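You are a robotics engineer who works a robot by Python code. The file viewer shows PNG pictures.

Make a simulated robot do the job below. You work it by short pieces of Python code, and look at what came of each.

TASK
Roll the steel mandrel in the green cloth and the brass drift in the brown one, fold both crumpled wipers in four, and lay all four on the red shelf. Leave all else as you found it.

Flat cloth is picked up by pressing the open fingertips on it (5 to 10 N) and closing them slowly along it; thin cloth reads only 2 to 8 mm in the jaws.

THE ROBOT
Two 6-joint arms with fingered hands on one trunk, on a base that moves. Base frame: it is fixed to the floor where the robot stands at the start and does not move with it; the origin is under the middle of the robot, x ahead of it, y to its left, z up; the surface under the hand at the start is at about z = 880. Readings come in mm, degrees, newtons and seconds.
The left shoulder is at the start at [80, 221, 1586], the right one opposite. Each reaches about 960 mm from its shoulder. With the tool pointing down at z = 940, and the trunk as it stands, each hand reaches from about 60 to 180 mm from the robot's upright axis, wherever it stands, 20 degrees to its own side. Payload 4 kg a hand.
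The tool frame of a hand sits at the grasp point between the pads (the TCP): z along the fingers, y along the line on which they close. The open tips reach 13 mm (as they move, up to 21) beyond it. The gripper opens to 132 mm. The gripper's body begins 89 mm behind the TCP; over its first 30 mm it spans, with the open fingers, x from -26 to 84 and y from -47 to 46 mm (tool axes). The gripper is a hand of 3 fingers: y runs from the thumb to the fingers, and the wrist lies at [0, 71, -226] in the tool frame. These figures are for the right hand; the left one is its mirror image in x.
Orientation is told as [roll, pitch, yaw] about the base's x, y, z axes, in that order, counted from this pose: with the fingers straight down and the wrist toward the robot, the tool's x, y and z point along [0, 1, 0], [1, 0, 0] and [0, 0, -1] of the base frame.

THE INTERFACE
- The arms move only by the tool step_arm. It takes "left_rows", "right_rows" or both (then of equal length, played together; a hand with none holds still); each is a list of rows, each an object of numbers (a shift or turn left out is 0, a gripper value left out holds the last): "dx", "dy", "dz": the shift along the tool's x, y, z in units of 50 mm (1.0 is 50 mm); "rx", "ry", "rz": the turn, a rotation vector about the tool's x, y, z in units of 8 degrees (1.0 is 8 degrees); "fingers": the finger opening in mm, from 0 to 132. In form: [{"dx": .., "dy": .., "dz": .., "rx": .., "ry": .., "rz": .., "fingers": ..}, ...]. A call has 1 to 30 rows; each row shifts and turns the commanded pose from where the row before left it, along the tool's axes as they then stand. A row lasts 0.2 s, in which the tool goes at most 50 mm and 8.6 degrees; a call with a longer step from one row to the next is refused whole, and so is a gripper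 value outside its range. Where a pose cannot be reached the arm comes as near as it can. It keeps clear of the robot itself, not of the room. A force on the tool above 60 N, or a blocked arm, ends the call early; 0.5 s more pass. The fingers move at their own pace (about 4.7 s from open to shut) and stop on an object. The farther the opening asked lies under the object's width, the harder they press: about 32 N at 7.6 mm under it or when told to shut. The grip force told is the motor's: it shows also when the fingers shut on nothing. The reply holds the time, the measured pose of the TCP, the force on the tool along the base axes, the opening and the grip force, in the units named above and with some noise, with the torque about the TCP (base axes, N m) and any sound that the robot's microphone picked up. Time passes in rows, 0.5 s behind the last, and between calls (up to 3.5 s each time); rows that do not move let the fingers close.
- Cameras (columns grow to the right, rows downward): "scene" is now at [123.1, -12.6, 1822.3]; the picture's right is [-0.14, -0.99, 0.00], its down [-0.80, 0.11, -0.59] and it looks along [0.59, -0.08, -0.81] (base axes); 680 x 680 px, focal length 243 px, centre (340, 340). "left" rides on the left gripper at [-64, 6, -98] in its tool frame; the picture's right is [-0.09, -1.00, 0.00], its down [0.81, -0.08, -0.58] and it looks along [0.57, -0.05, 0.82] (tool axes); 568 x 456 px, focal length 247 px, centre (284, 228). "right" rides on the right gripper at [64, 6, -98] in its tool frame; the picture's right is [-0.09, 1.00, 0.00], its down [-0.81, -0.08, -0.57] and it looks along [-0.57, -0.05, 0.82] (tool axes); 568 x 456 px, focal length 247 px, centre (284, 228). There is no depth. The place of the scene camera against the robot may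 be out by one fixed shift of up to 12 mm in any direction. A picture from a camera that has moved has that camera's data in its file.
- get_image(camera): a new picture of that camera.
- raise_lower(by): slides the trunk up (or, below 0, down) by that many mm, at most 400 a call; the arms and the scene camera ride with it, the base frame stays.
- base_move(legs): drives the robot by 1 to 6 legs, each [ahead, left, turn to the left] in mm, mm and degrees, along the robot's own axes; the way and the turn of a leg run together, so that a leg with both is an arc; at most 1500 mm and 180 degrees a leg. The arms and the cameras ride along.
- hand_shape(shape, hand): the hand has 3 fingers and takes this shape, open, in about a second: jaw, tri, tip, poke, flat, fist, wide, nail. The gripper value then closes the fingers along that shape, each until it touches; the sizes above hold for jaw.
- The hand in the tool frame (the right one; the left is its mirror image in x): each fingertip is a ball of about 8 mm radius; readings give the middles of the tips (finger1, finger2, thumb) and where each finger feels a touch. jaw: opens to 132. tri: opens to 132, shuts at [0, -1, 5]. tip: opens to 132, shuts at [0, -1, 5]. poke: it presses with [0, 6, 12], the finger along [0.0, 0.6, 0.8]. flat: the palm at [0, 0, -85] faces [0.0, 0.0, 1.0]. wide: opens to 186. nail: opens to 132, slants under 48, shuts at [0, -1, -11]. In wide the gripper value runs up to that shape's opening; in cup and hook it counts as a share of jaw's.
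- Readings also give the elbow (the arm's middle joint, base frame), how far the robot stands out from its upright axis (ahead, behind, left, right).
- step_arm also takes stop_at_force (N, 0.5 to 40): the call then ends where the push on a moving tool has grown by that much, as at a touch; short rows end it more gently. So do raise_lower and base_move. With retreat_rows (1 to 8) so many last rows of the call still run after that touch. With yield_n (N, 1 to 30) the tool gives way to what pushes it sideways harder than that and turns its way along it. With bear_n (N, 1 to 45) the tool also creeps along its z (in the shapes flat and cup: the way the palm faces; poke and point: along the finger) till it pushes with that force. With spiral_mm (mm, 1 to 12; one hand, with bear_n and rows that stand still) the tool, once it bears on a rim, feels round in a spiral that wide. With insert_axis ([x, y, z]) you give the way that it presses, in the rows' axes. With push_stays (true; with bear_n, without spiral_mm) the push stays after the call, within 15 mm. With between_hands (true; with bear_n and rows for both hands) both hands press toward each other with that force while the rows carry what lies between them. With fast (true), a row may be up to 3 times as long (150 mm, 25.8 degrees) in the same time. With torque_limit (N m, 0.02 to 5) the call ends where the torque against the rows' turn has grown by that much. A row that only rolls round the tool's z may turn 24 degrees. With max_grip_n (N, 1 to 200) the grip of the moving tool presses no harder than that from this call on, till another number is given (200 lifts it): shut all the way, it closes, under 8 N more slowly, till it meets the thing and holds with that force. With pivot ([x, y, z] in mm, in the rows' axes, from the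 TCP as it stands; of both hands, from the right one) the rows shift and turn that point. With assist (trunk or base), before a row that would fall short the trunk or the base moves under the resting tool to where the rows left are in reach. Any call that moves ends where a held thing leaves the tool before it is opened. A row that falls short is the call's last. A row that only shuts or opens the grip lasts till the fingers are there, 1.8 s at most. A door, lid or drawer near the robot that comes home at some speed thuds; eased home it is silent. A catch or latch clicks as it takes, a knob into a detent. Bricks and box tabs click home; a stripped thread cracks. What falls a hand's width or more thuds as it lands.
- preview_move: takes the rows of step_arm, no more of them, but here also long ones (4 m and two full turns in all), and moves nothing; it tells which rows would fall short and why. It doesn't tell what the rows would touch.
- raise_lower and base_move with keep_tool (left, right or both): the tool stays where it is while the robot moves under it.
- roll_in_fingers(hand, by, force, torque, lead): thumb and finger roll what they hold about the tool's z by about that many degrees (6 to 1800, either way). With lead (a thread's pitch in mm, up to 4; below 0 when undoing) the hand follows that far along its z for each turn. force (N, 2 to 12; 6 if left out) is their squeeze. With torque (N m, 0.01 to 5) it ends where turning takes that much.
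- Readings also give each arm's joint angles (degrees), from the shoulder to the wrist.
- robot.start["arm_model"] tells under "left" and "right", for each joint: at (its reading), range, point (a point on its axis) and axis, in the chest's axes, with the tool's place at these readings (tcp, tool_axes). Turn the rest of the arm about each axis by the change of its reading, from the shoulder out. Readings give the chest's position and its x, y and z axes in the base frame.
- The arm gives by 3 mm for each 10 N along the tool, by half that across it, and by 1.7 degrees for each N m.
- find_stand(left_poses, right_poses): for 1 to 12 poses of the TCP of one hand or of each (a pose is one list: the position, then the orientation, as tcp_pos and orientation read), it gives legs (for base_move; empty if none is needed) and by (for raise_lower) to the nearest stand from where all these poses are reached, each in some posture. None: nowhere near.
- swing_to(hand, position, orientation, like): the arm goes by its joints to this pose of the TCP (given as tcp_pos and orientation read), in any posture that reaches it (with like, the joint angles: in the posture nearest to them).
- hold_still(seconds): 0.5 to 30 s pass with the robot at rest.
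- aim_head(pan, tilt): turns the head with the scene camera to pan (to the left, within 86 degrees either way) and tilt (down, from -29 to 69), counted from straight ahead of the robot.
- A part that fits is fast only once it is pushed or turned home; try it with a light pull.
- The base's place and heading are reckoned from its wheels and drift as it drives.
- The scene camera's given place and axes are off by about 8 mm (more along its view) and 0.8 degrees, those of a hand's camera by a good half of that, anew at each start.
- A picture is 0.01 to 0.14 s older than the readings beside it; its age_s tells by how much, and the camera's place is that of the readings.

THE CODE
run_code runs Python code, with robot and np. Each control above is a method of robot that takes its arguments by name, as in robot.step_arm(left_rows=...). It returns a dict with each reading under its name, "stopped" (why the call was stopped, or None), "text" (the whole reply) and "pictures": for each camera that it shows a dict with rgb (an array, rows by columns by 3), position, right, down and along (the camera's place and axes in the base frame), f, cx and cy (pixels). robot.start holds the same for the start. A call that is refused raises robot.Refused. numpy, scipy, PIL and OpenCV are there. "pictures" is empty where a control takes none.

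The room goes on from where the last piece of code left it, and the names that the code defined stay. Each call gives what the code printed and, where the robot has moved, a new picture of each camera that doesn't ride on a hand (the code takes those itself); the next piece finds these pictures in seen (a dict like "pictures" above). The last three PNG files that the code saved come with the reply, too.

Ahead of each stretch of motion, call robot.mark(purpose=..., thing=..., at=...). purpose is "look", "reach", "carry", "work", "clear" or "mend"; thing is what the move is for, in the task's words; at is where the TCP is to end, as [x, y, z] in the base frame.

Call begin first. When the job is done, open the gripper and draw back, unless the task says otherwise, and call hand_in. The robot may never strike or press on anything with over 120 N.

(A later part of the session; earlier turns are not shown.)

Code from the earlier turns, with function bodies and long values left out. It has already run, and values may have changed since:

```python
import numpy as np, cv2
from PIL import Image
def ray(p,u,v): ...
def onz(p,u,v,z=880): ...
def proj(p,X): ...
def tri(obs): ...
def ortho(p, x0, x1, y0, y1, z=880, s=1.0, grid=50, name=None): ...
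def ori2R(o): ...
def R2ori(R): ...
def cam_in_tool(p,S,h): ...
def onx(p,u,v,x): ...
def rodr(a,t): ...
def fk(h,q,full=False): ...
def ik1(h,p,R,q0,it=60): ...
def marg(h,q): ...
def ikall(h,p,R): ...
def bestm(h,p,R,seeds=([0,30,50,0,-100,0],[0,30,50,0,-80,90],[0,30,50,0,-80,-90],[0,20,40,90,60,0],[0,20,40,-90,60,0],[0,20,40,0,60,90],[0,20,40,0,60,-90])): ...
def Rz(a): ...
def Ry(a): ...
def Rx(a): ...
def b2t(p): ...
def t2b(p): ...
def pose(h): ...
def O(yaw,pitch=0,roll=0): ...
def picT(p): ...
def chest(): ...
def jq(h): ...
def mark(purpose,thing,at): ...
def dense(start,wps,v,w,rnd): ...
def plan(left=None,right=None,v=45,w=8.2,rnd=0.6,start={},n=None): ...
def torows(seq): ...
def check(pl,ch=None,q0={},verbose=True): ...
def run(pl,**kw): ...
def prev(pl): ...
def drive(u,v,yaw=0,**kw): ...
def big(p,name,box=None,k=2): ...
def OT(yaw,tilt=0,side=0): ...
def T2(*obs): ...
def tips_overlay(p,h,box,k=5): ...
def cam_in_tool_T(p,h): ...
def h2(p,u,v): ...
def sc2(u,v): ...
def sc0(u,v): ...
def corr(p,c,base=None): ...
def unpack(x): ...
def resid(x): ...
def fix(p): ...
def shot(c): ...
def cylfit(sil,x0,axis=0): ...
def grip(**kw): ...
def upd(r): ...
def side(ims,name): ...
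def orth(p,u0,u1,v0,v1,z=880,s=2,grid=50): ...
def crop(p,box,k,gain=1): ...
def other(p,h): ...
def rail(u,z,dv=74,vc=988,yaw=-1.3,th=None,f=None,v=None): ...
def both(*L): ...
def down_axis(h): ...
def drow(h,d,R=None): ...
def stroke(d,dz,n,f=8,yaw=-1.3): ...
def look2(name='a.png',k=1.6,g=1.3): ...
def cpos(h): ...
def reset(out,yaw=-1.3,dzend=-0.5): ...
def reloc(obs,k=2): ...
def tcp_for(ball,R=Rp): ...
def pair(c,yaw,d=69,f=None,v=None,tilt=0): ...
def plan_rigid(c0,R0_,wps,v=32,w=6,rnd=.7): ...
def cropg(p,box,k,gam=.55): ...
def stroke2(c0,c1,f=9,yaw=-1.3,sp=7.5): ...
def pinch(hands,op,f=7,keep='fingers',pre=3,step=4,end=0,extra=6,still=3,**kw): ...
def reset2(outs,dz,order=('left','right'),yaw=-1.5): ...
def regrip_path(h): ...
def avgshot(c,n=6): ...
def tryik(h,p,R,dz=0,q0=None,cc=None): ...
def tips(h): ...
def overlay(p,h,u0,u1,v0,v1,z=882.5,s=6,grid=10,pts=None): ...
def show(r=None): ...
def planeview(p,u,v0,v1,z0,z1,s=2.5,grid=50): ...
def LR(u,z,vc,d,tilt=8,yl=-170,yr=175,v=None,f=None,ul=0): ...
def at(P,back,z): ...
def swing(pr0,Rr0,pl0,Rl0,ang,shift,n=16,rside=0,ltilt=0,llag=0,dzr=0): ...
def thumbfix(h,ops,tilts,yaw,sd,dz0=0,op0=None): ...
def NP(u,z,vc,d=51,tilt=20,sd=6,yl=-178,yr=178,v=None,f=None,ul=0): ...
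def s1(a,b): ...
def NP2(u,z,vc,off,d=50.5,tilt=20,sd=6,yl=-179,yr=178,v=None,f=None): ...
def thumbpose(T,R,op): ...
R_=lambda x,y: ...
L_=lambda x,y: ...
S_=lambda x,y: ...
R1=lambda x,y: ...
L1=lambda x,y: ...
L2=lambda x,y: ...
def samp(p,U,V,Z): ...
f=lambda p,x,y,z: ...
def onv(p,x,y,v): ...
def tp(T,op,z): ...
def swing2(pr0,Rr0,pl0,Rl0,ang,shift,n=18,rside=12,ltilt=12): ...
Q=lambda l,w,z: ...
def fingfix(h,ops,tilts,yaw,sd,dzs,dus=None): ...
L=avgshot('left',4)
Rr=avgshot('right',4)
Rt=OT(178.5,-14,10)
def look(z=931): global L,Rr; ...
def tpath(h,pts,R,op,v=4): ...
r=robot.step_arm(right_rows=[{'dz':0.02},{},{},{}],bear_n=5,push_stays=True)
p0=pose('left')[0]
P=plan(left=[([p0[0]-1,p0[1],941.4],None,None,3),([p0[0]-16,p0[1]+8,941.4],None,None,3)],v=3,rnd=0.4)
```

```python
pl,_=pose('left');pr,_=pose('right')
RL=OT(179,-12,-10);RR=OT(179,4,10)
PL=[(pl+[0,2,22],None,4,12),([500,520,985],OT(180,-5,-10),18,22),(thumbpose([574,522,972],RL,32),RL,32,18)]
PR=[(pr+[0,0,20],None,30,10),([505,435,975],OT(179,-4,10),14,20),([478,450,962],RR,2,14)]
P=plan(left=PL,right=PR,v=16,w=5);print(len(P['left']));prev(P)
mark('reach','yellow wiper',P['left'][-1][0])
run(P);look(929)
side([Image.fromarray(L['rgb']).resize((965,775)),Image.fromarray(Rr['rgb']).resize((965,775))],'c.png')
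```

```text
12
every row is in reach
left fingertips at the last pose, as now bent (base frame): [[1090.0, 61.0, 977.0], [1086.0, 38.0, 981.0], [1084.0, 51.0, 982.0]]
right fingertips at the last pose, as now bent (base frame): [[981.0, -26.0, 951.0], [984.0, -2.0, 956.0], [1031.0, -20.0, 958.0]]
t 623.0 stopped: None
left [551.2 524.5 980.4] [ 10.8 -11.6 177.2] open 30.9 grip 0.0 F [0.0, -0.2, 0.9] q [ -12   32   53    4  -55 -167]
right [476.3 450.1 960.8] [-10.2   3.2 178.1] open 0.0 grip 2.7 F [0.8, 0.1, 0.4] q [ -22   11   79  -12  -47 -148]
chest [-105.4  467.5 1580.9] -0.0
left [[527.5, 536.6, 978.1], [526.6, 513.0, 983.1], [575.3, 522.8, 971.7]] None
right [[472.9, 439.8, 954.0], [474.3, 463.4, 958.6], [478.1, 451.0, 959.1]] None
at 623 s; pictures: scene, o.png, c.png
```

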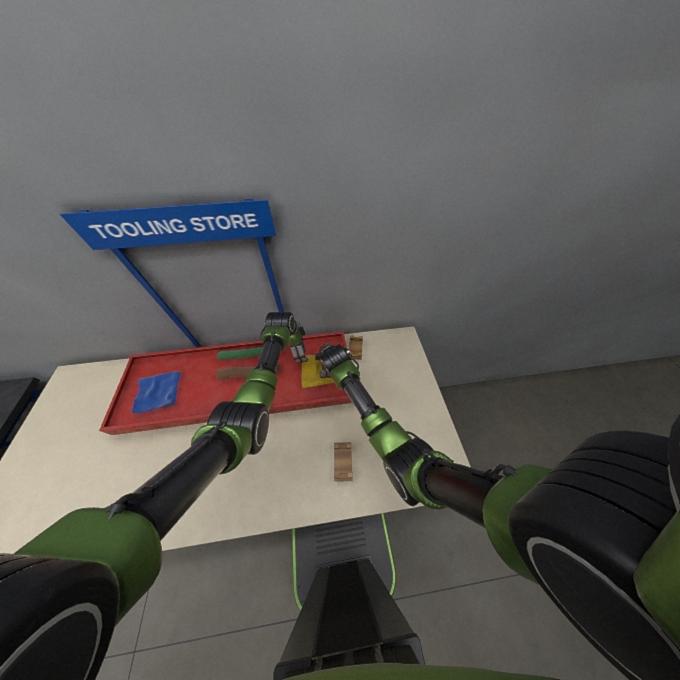

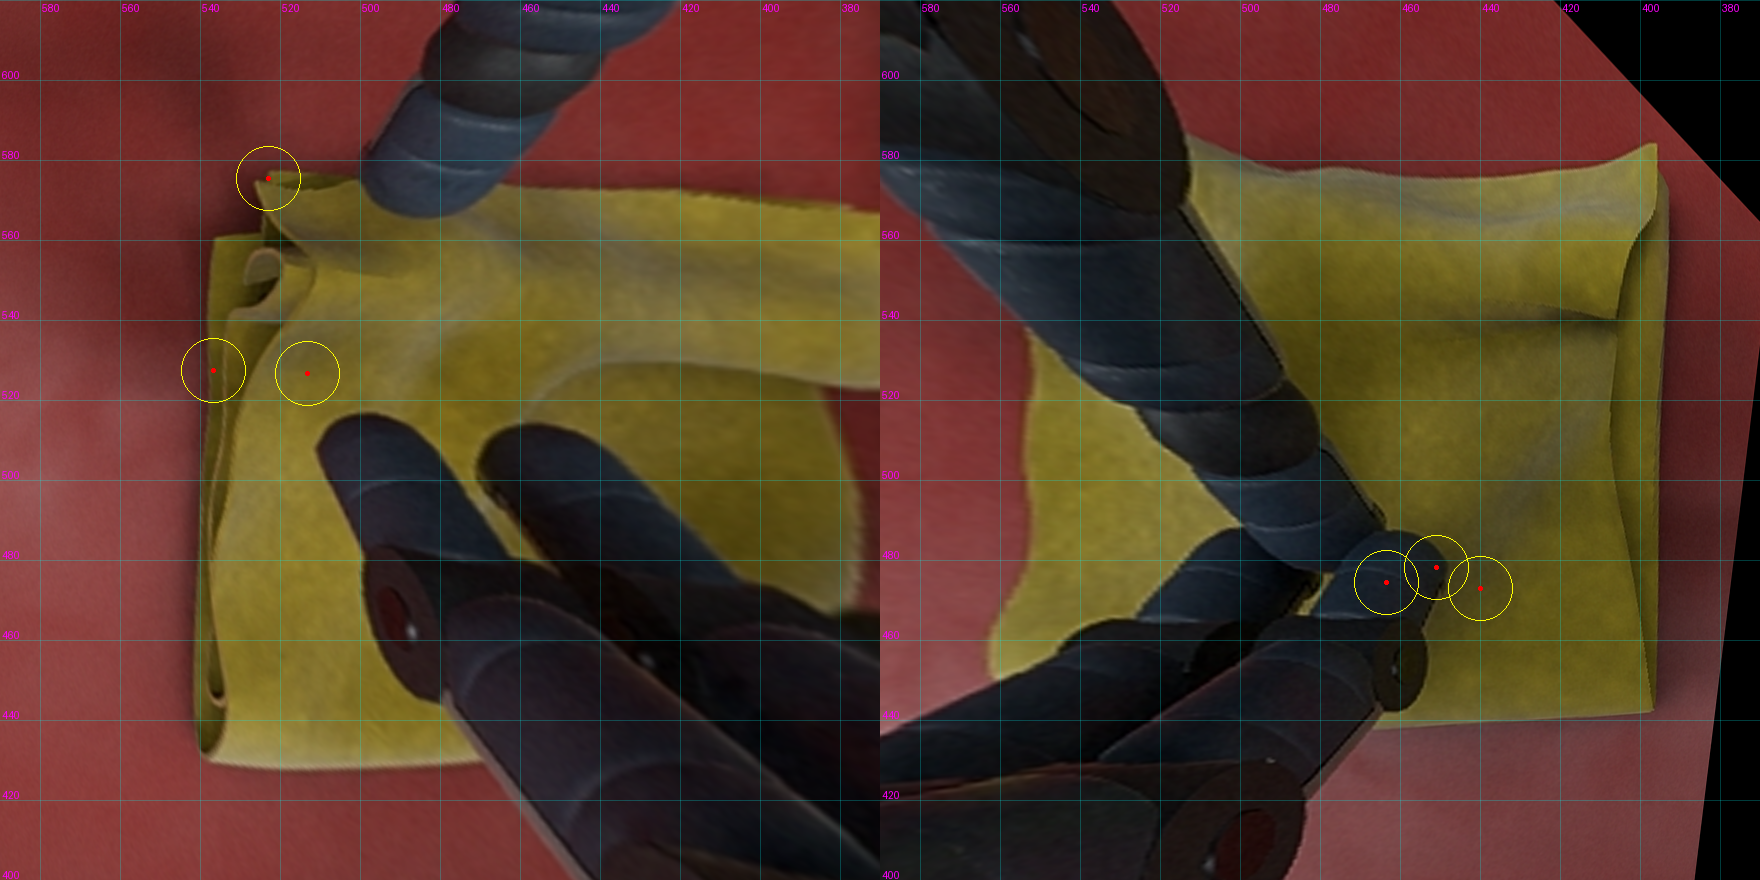

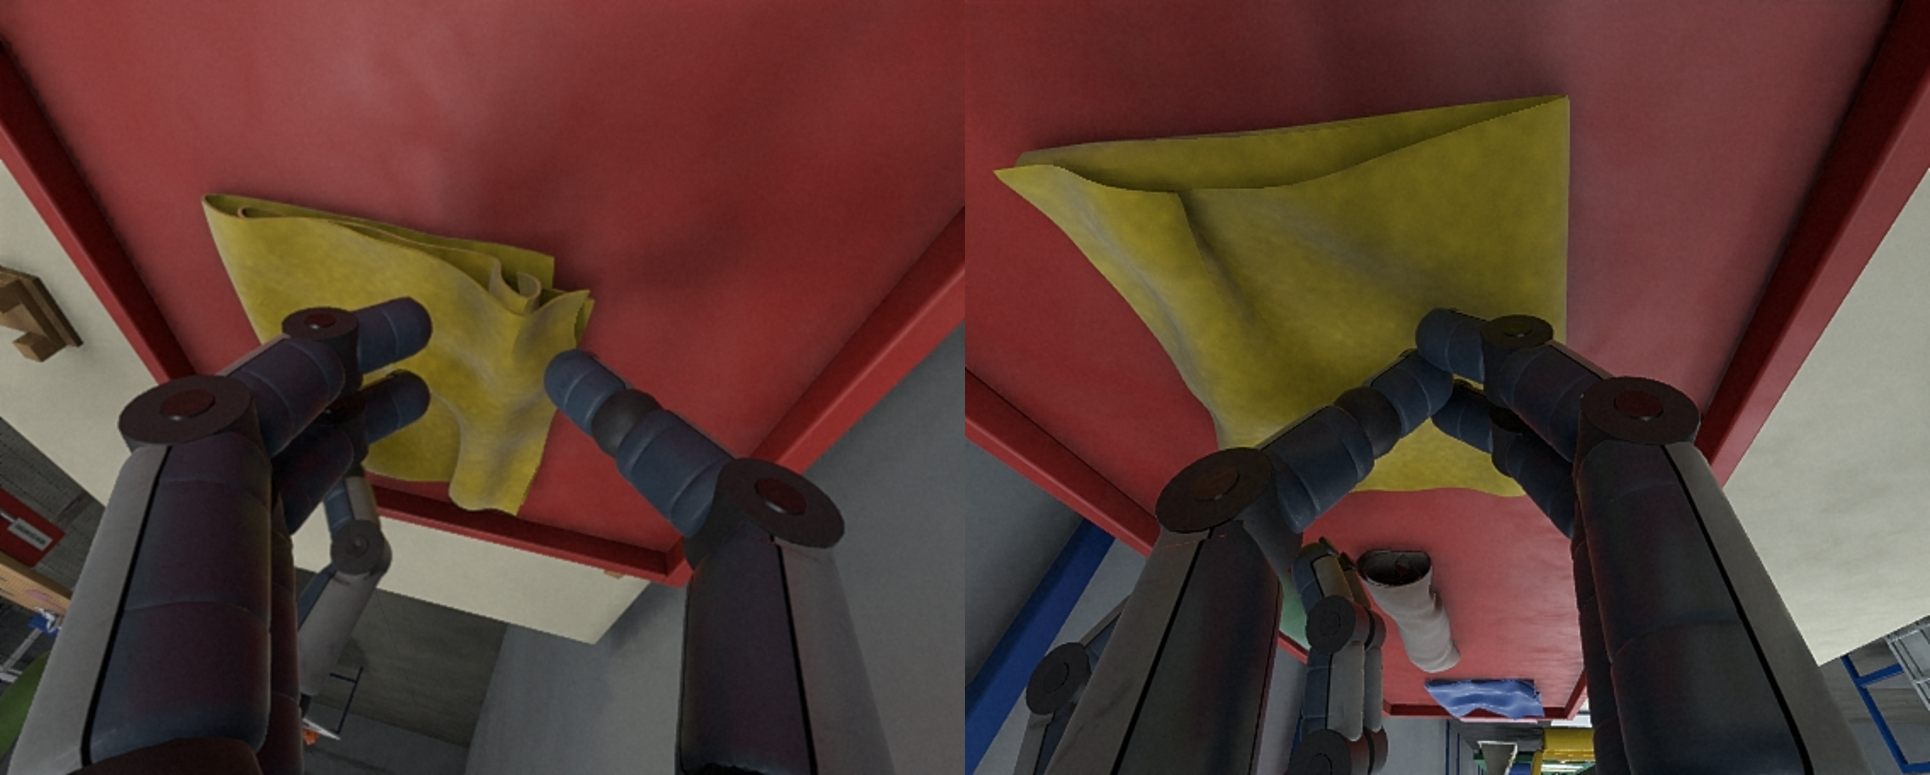

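```python
L=avgshot('left',10)
crop(L,(260,135,370,225),16,1.7).save('c.png')
for nm,(x,y) in dict(c1=(554,258),c2=(593,299),c4=(589,291),apex4=(525,312),apex3=(522,308),end3=(517,273),base3=(492,258)).items():
    print(nm,[np.round(onz(L,x/1.699,y/1.699,z),0).tolist() for z in (928,940,952)])
print(L['position'])
```

```text
c1 [[561.0, 535.0, 928.0], [561.0, 542.0, 940.0], [561.0, 548.0, 952.0]]
c2 [[577.0, 522.0, 928.0], [575.0, 530.0, 940.0], [574.0, 537.0, 952.0]]
c4 [[575.0, 525.0, 928.0], [573.0, 532.0, 940.0], [572.0, 539.0, 952.0]]
apex4 [[553.0, 512.0, 928.0], [554.0, 520.0, 940.0], [555.0, 529.0, 952.0]]
apex3 [[552.0, 514.0, 928.0], [553.0, 522.0, 940.0], [554.0, 530.0, 952.0]]
end3 [[549.0, 528.0, 928.0], [550.0, 535.0, 940.0], [551.0, 541.0, 952.0]]
base3 [[539.0, 532.0, 928.0], [541.0, 538.0, 940.0], [544.0, 545.0, 952.0]]
[ 562.2  603.5 1061.5]
at 623 s; pictures: c.png
```

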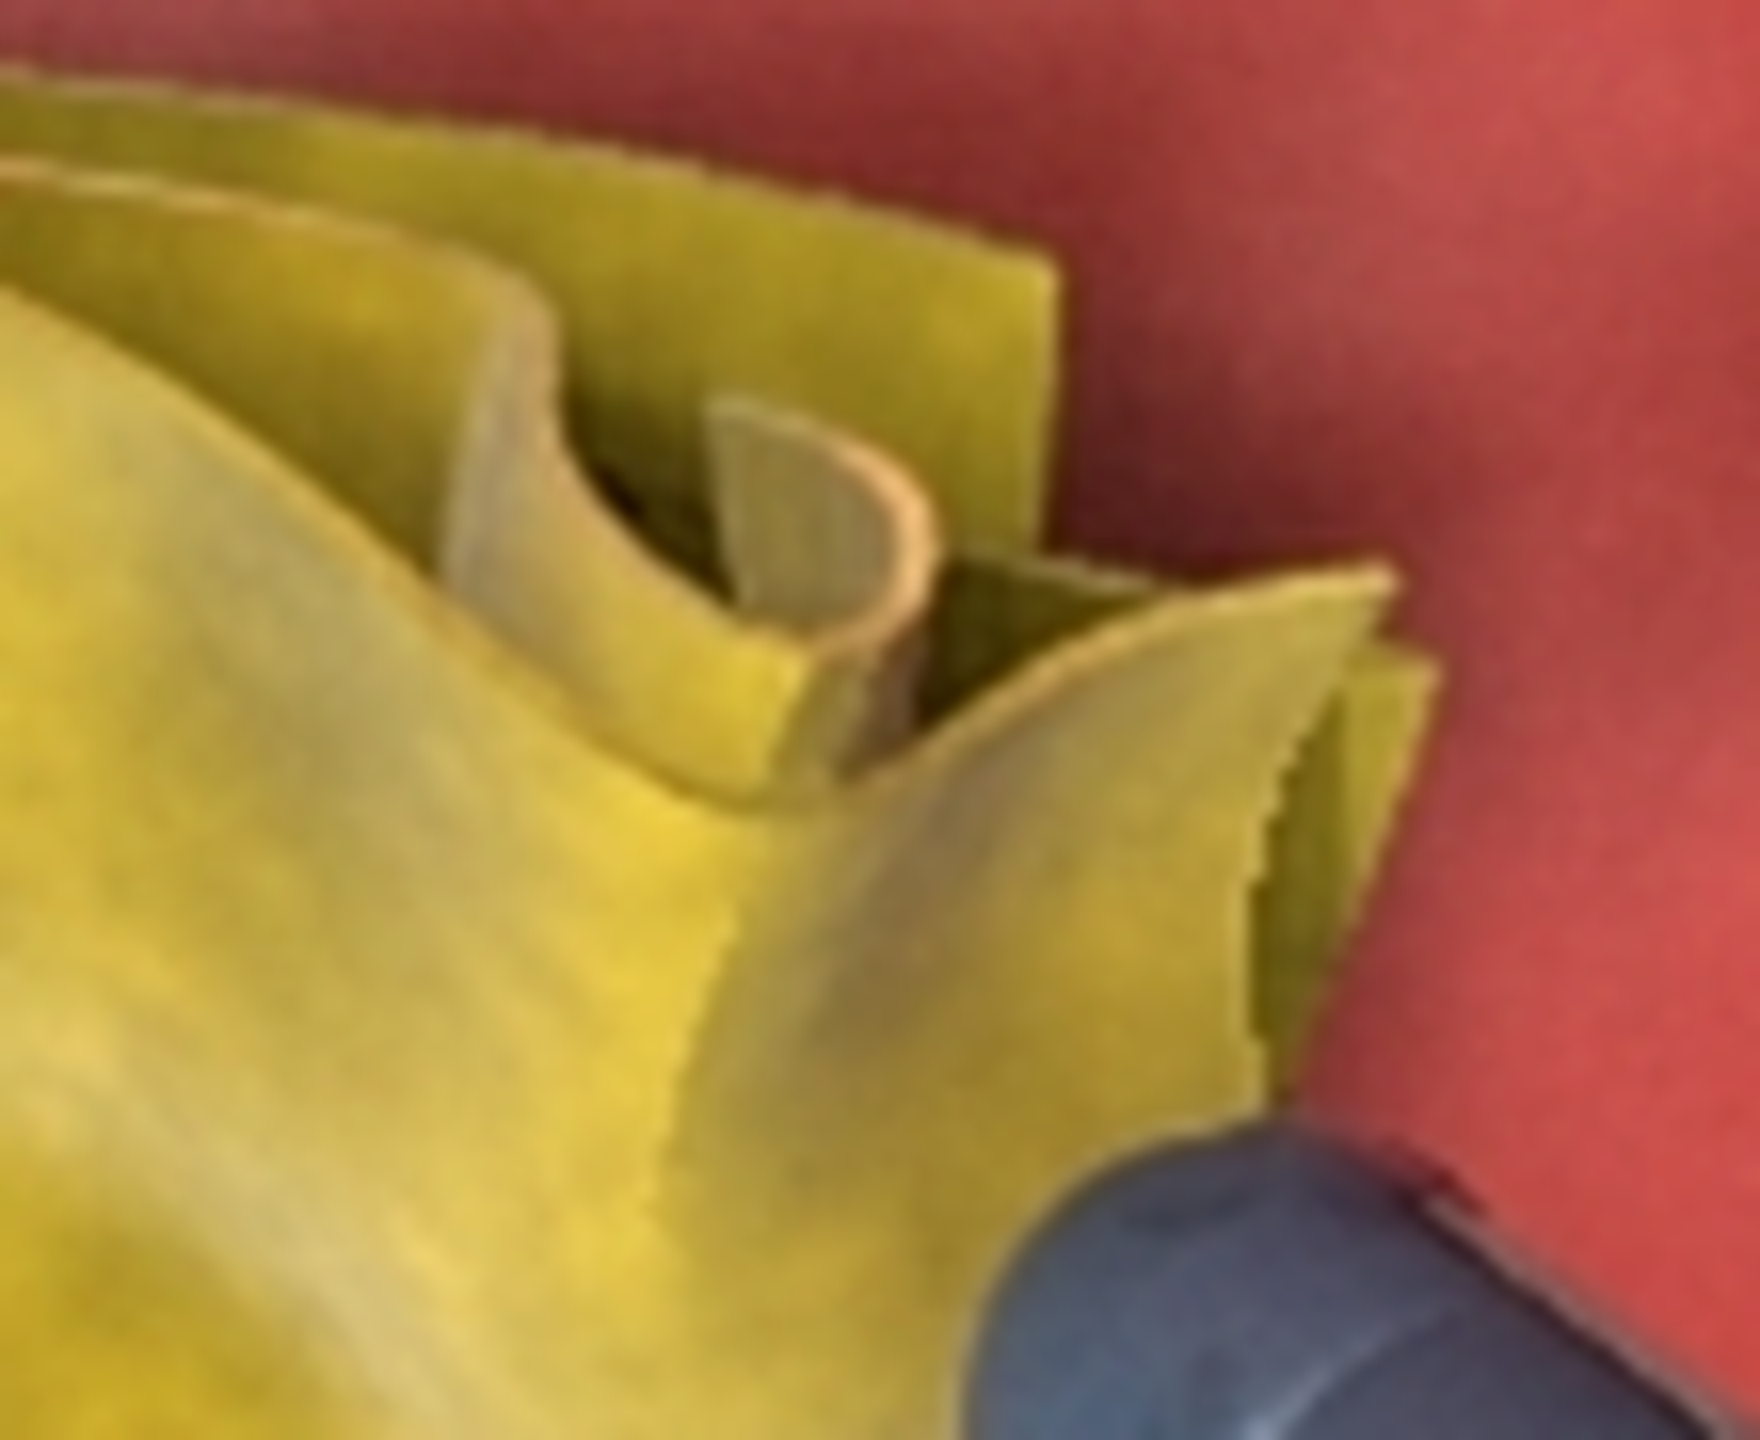

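```python
RL=OT(180,-15,-10)
PR=[([474,462,950],RR,0,8),([473,464,941],RR,0,5)]
PL=[(thumbpose([574,523,956],RL,36),RL,36,8)]
P=plan(left=PL,right=PR,v=8,w=4);prev(P)
mark('work','yellow wiper',P['right'][-1][0])
run(P)
r=robot.step_arm(right_rows=[{'dz':0.02},{},{},{}],bear_n=4.5,push_stays=True);show(r)
P=tpath('left',[[566,523,952],[548,523,952],[541,523,948]],RL,36,v=4)
mark('work','yellow wiper',P['left'][-1][0])
run(P);look(929)
side([crop(L,(230,110,400,280),5.6,1.6),crop(Rr,(60,200,260,400),4.8,1.6)],'c.png')
```

```text
every row is in reach
left fingertips at the last pose, as now bent (base frame): [[1062.0, 65.0, 966.0], [1060.0, 41.0, 970.0], [1108.0, 47.0, 956.0]]
right fingertips at the last pose, as now bent (base frame): [[999.0, -14.0, 934.0], [1001.0, 9.0, 938.0], [1008.0, -4.0, 938.0]]
t 626.5 stopped: None
left [549.6 524.4 966.4] [ 10.  -14.5 177.4] open 34.8 grip 0.0 F [0.5, 0.1, 1.1] q [ -12   35   45    4  -53 -167]
right [473.  463.7 941.4] [-10.1   3.9 178.5] open 0.0 grip 32.3 F [-0.5, -0.3, 1.2] q [ -24   12   74  -15  -43 -145]
chest [-105.5  467.5 1580.9] -0.0
t 627.5 stopped: None
left [549.5 524.4 966.5] [ 10.  -14.5 177.4] open 34.8 grip 0.0 F [0.6, -0.1, 1.0] q [ -12   35   45    4  -53 -167]
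right [473.2 464.4 940.1] [-10.1   3.9 178.4] open 0.0 grip 31.9 F [-0.7, -0.7, 3.5] q [ -24   12   74  -15  -43 -144]
chest [-105.8  467.4 1580.9] -0.0
t 630.4 stopped: None
left [516.5 525.3 959.1] [ 10.  -14.5 177.4] open 34.8 grip 0.1 F [1.1, 0.2, 1.0] q [ -13   28   56    4  -57 -166]
right [474.1 464.6 939.3] [-10.1   3.9 178.4] open 0.0 grip 32.2 F [-0.8, -0.3, 3.6] q [ -24   12   74  -15  -42 -144]
chest [-106.1  467.5 1580.9] -0.0
left [[489.4, 538.2, 958.3], [489.9, 513.4, 961.3], [541.4, 523.3, 948.1]] None
right [[476.6, 452.7, 936.1], [474.9, 477.4, 940.1], [469.5, 464.4, 940.4]] None
at 630 s; pictures: scene, o.png, c.png
```

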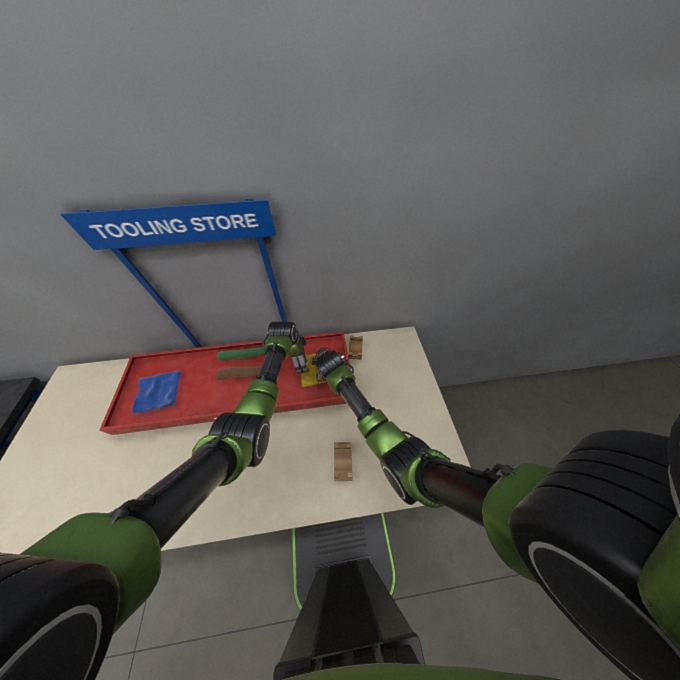

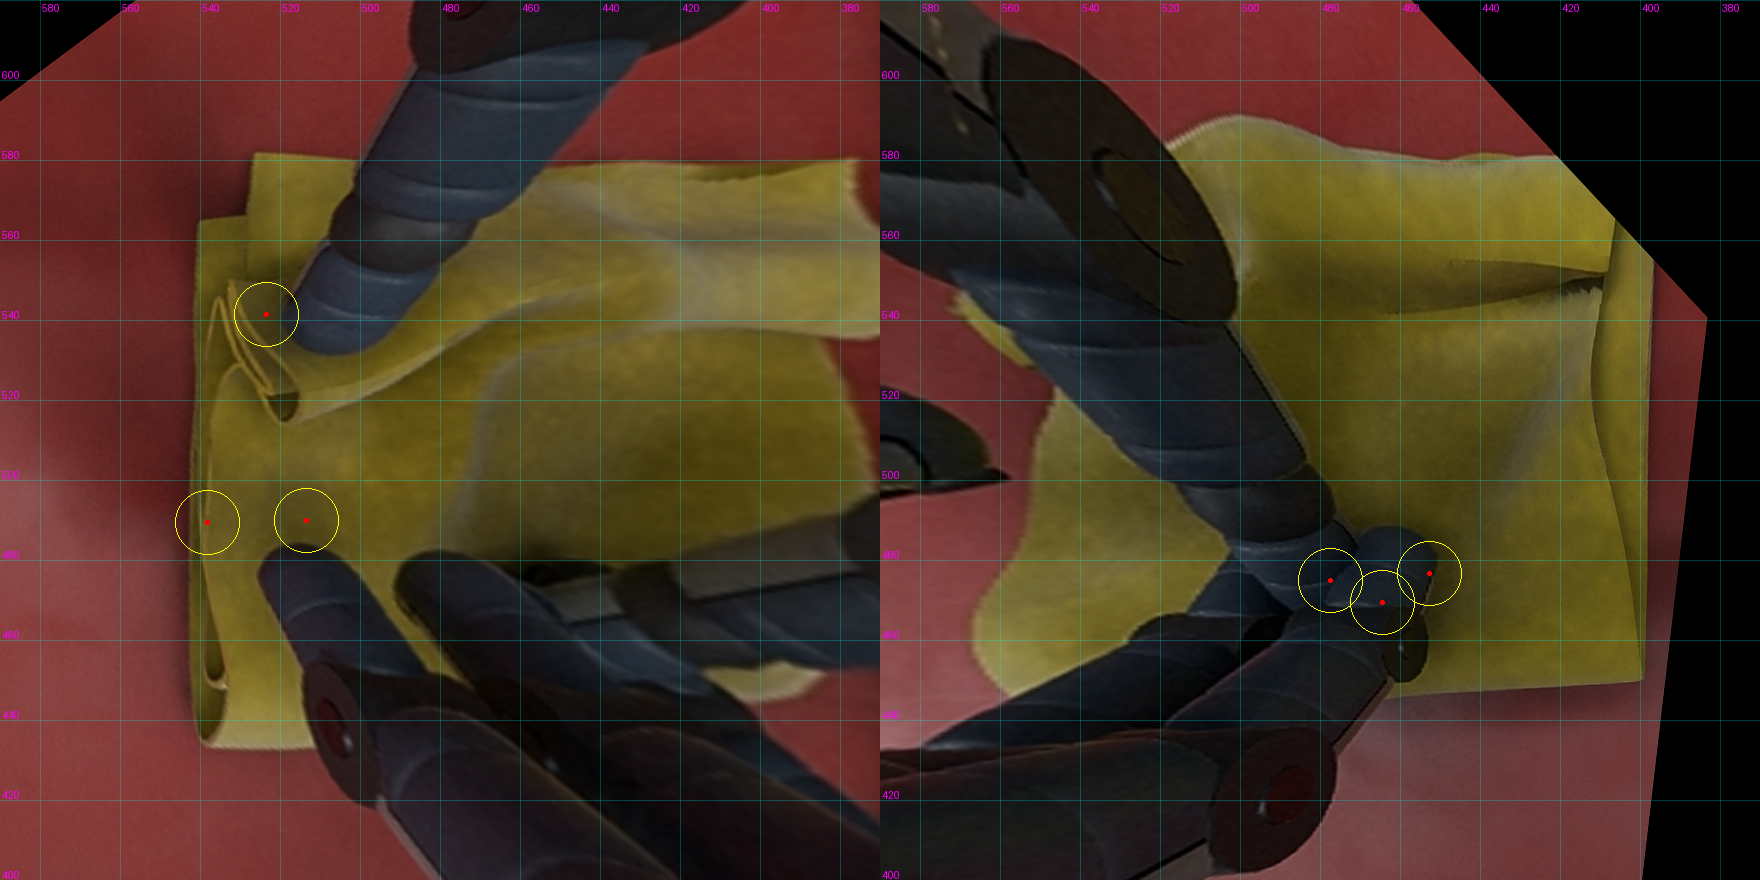

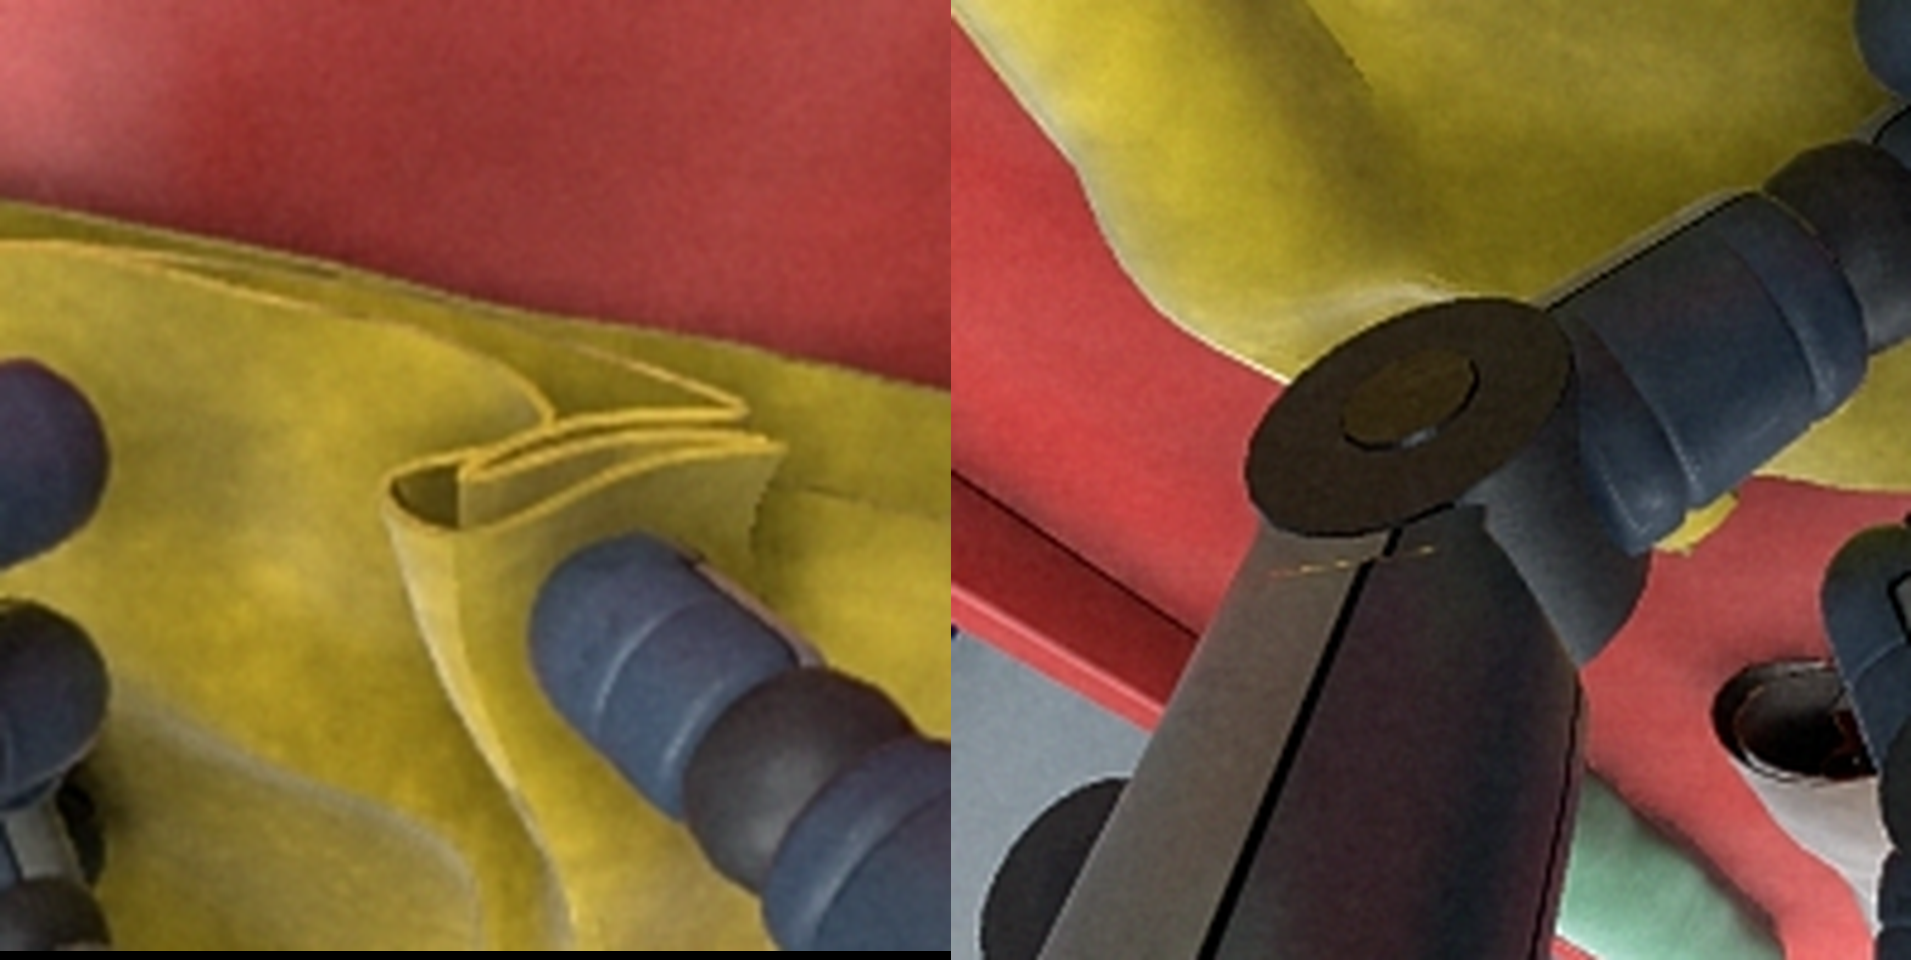

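```python
P=tpath('left',[[539.5,524,941.5],[541,524,940],[555,525,938.8]],RL,36,v=3)
mark('work','yellow wiper',P['left'][-1][0])
run(P);look(929)
side([crop(L,(210,110,380,280),5.6,1.6),crop(Rr,(60,200,260,400),4.8,1.6)],'c.png')
```

```text
t 633.1 stopped: None
left [530.1 527.1 950.9] [ 10.1 -14.8 177.4] open 35.0 grip 0.0 F [-1.5, -0.4, 4.0] q [ -12   32   48    4  -53 -167]
right [474.2 465.1 938.4] [-10.1   4.  178.4] open 0.0 grip 31.7 F [-1.0, 0.2, 4.4] q [ -24   12   73  -15  -42 -144]
chest [-106.8  467.5 1580.9] -0.0
left [[503.0, 539.9, 950.2], [503.5, 515.1, 953.3], [553.8, 525.6, 940.4]] None
right [[479.6, 453.5, 935.3], [475.0, 477.8, 939.2], [469.6, 464.8, 939.5]] None
at 633 s; pictures: scene, o.png, c.png
```

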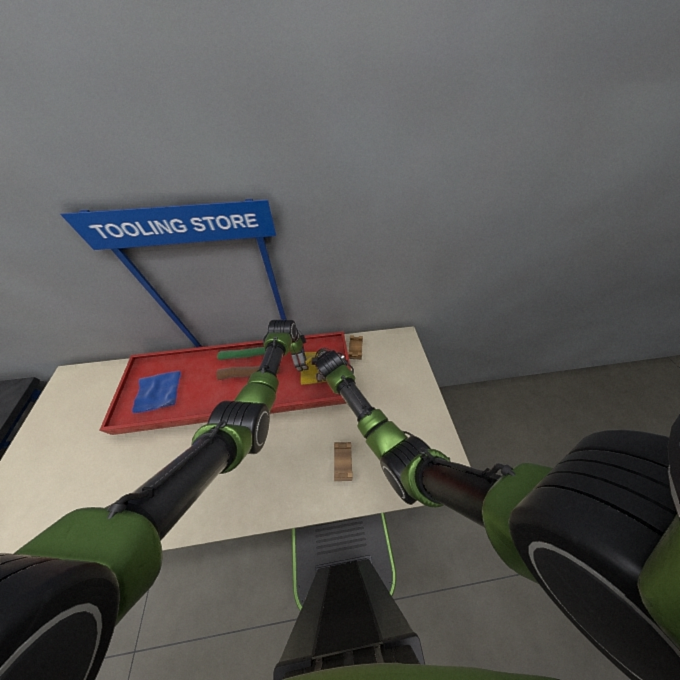

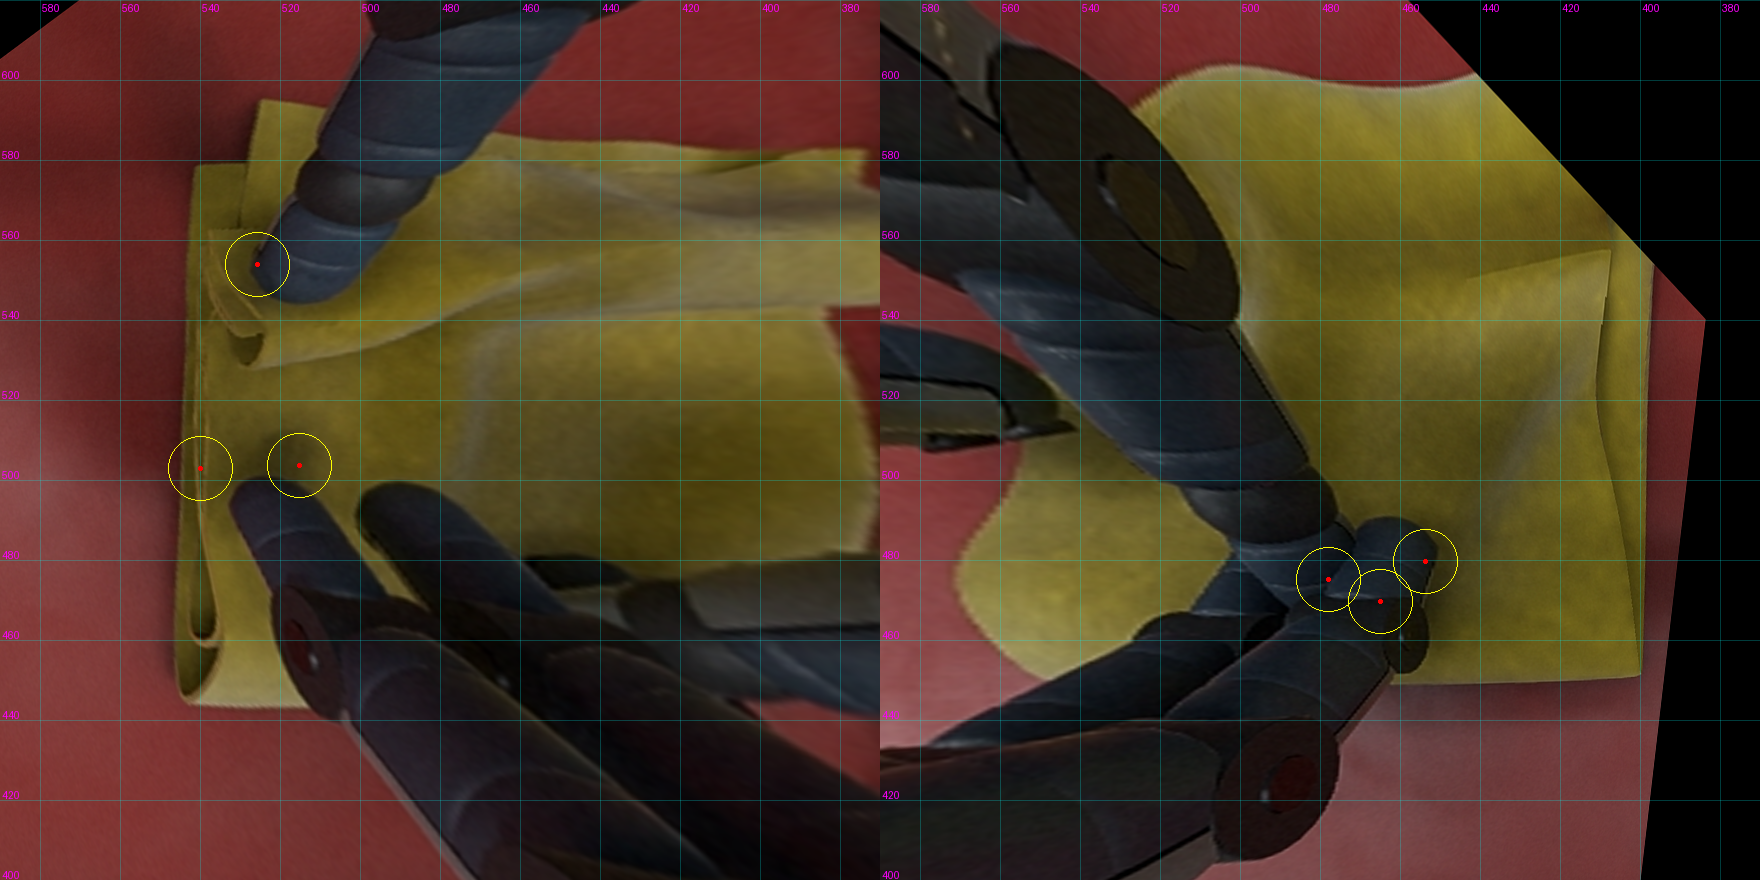

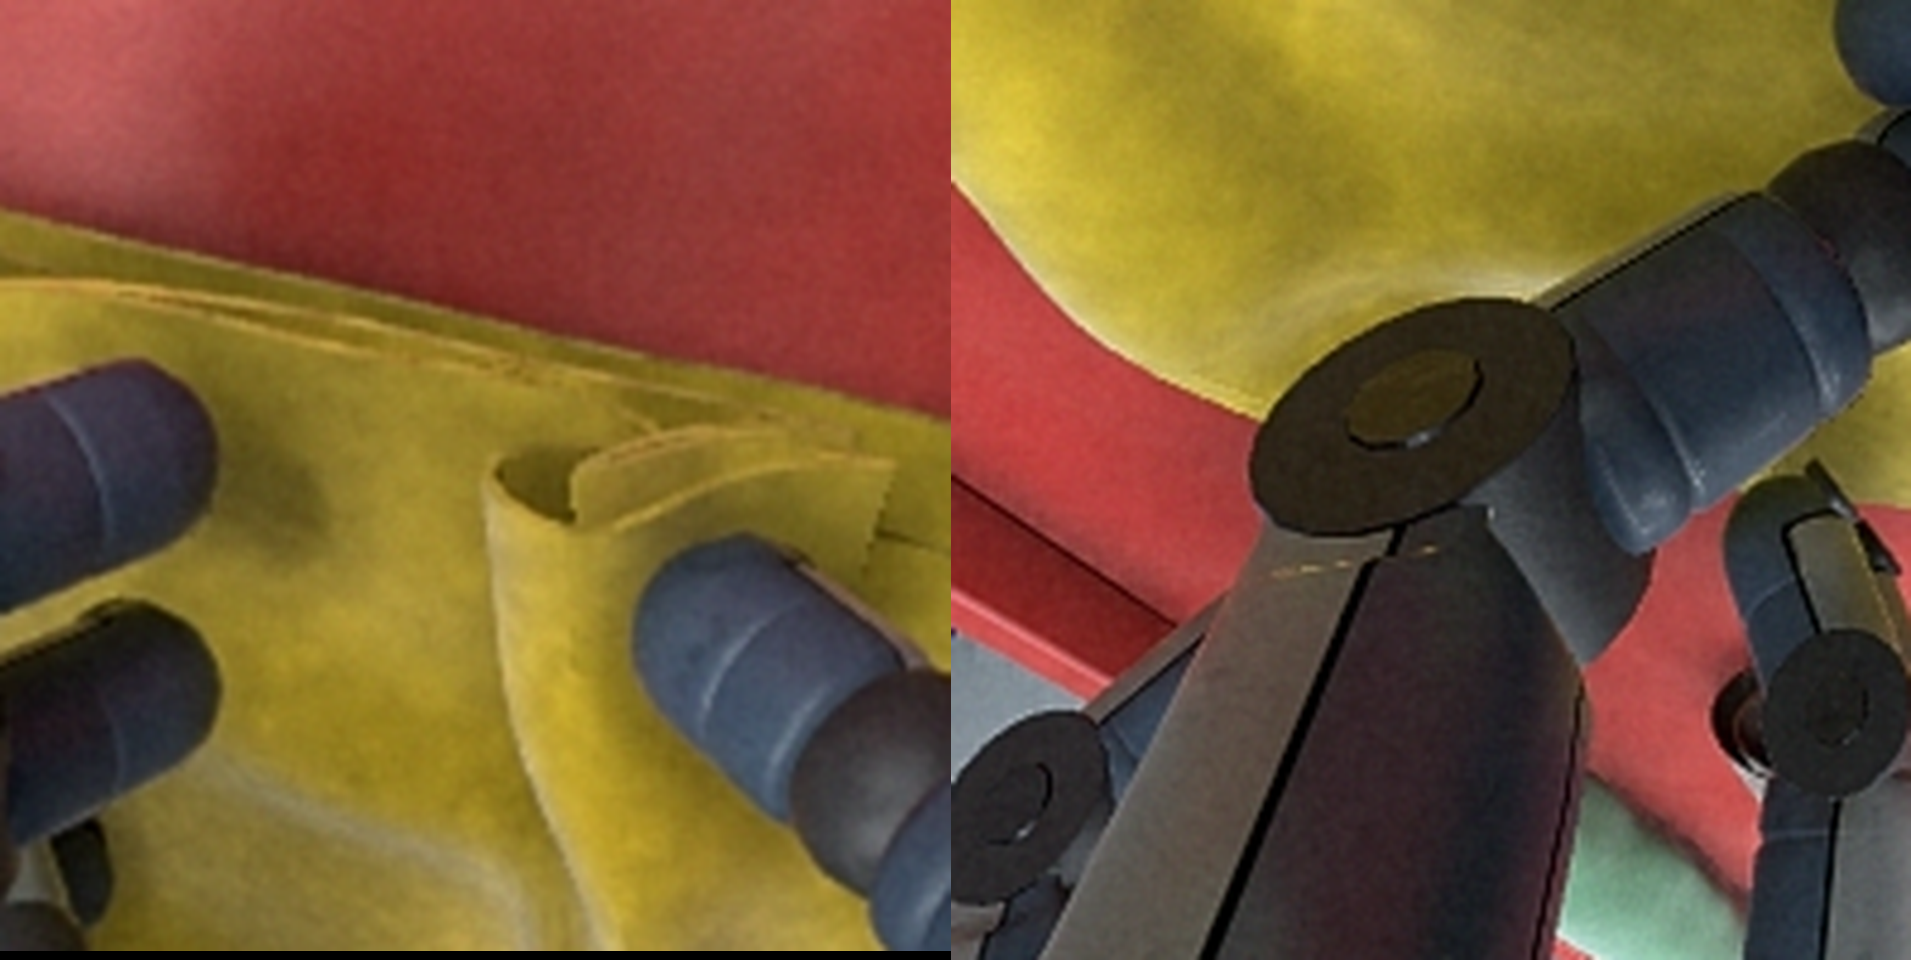

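```python
pr=pose('right')[0];RR=OT(179,4,0.5)
P=plan(right=[(pr+[0,1,8],OT(179,4,8),None,5),([470,474,948],RR,None,6),([470,475,940.5],RR,None,5)],v=6,w=4)
mark('work','yellow wiper',P['right'][-1][0])
run(P)
r=robot.step_arm(right_rows=[{'dz':0.02},{},{},{}],bear_n=7,push_stays=True);show(r)
pl=pose('left')[0]
P=plan(left=[(pl+[1,0,1.6],None,None,2),(pl+[6,1.5,0.8],None,None,3),(pl+[13,3,-1.2],None,None,3),(pl+[19,4.5,-1.7],None,None,3)],v=3,rnd=0.4)
mark('work','yellow wiper',P['left'][-1][0])
run(P);look(929)
side([crop(L,(210,110,380,280),5.6,1.6),crop(Rr,(60,200,260,400),4.8,1.6)],'c.png')
```

```text
t 635.6 stopped: None
left [530.6 527.  951.4] [ 10.1 -14.7 177.4] open 35.1 grip 0.1 F [-1.1, -0.5, 5.2] q [ -12   32   48    4  -53 -167]
right [469.3 474.4 938.9] [ -0.5   4.  179.1] open 0.0 grip 32.0 F [0.3, -0.2, 0.4] q [ -29   15   70  -27  -48 -138]
chest [-106.3  467.6 1580.9] -0.0
t 636.6 stopped: None
left [530.2 527.  951.1] [ 10.1 -14.7 177.4] open 36.3 grip 0.1 F [-0.5, -0.5, 4.5] q [ -12   32   48    4  -53 -167]
right [470.2 474.3 937.1] [ -0.6   4.1 179.1] open 0.0 grip 32.5 F [-1.4, -0.9, 7.5] q [ -29   15   70  -27  -48 -138]
chest [-107.2  467.4 1580.9] -0.0
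t 639.1 stopped: None
left [548.4 531.  949.2] [ 10.1 -14.9 177.3] open 36.1 grip 0.0 F [-2.0, -0.9, 5.3] q [ -12   37   38    5  -49 -169]
right [470.2 474.3 937.1] [ -0.6   4.2 179.1] open 0.0 grip 32.1 F [-0.5, -0.8, 7.0] q [ -29   15   70  -27  -48 -138]
chest [-107.3  467.5 1580.9] -0.0
left [[521.2, 543.9, 948.5], [521.7, 519.0, 951.6], [573.5, 529.4, 938.4]] None
right [[475.6, 462.5, 936.0], [471.2, 486.7, 935.9], [465.6, 474.3, 938.3]] None
at 639 s; pictures: scene, o.png, c.png
```

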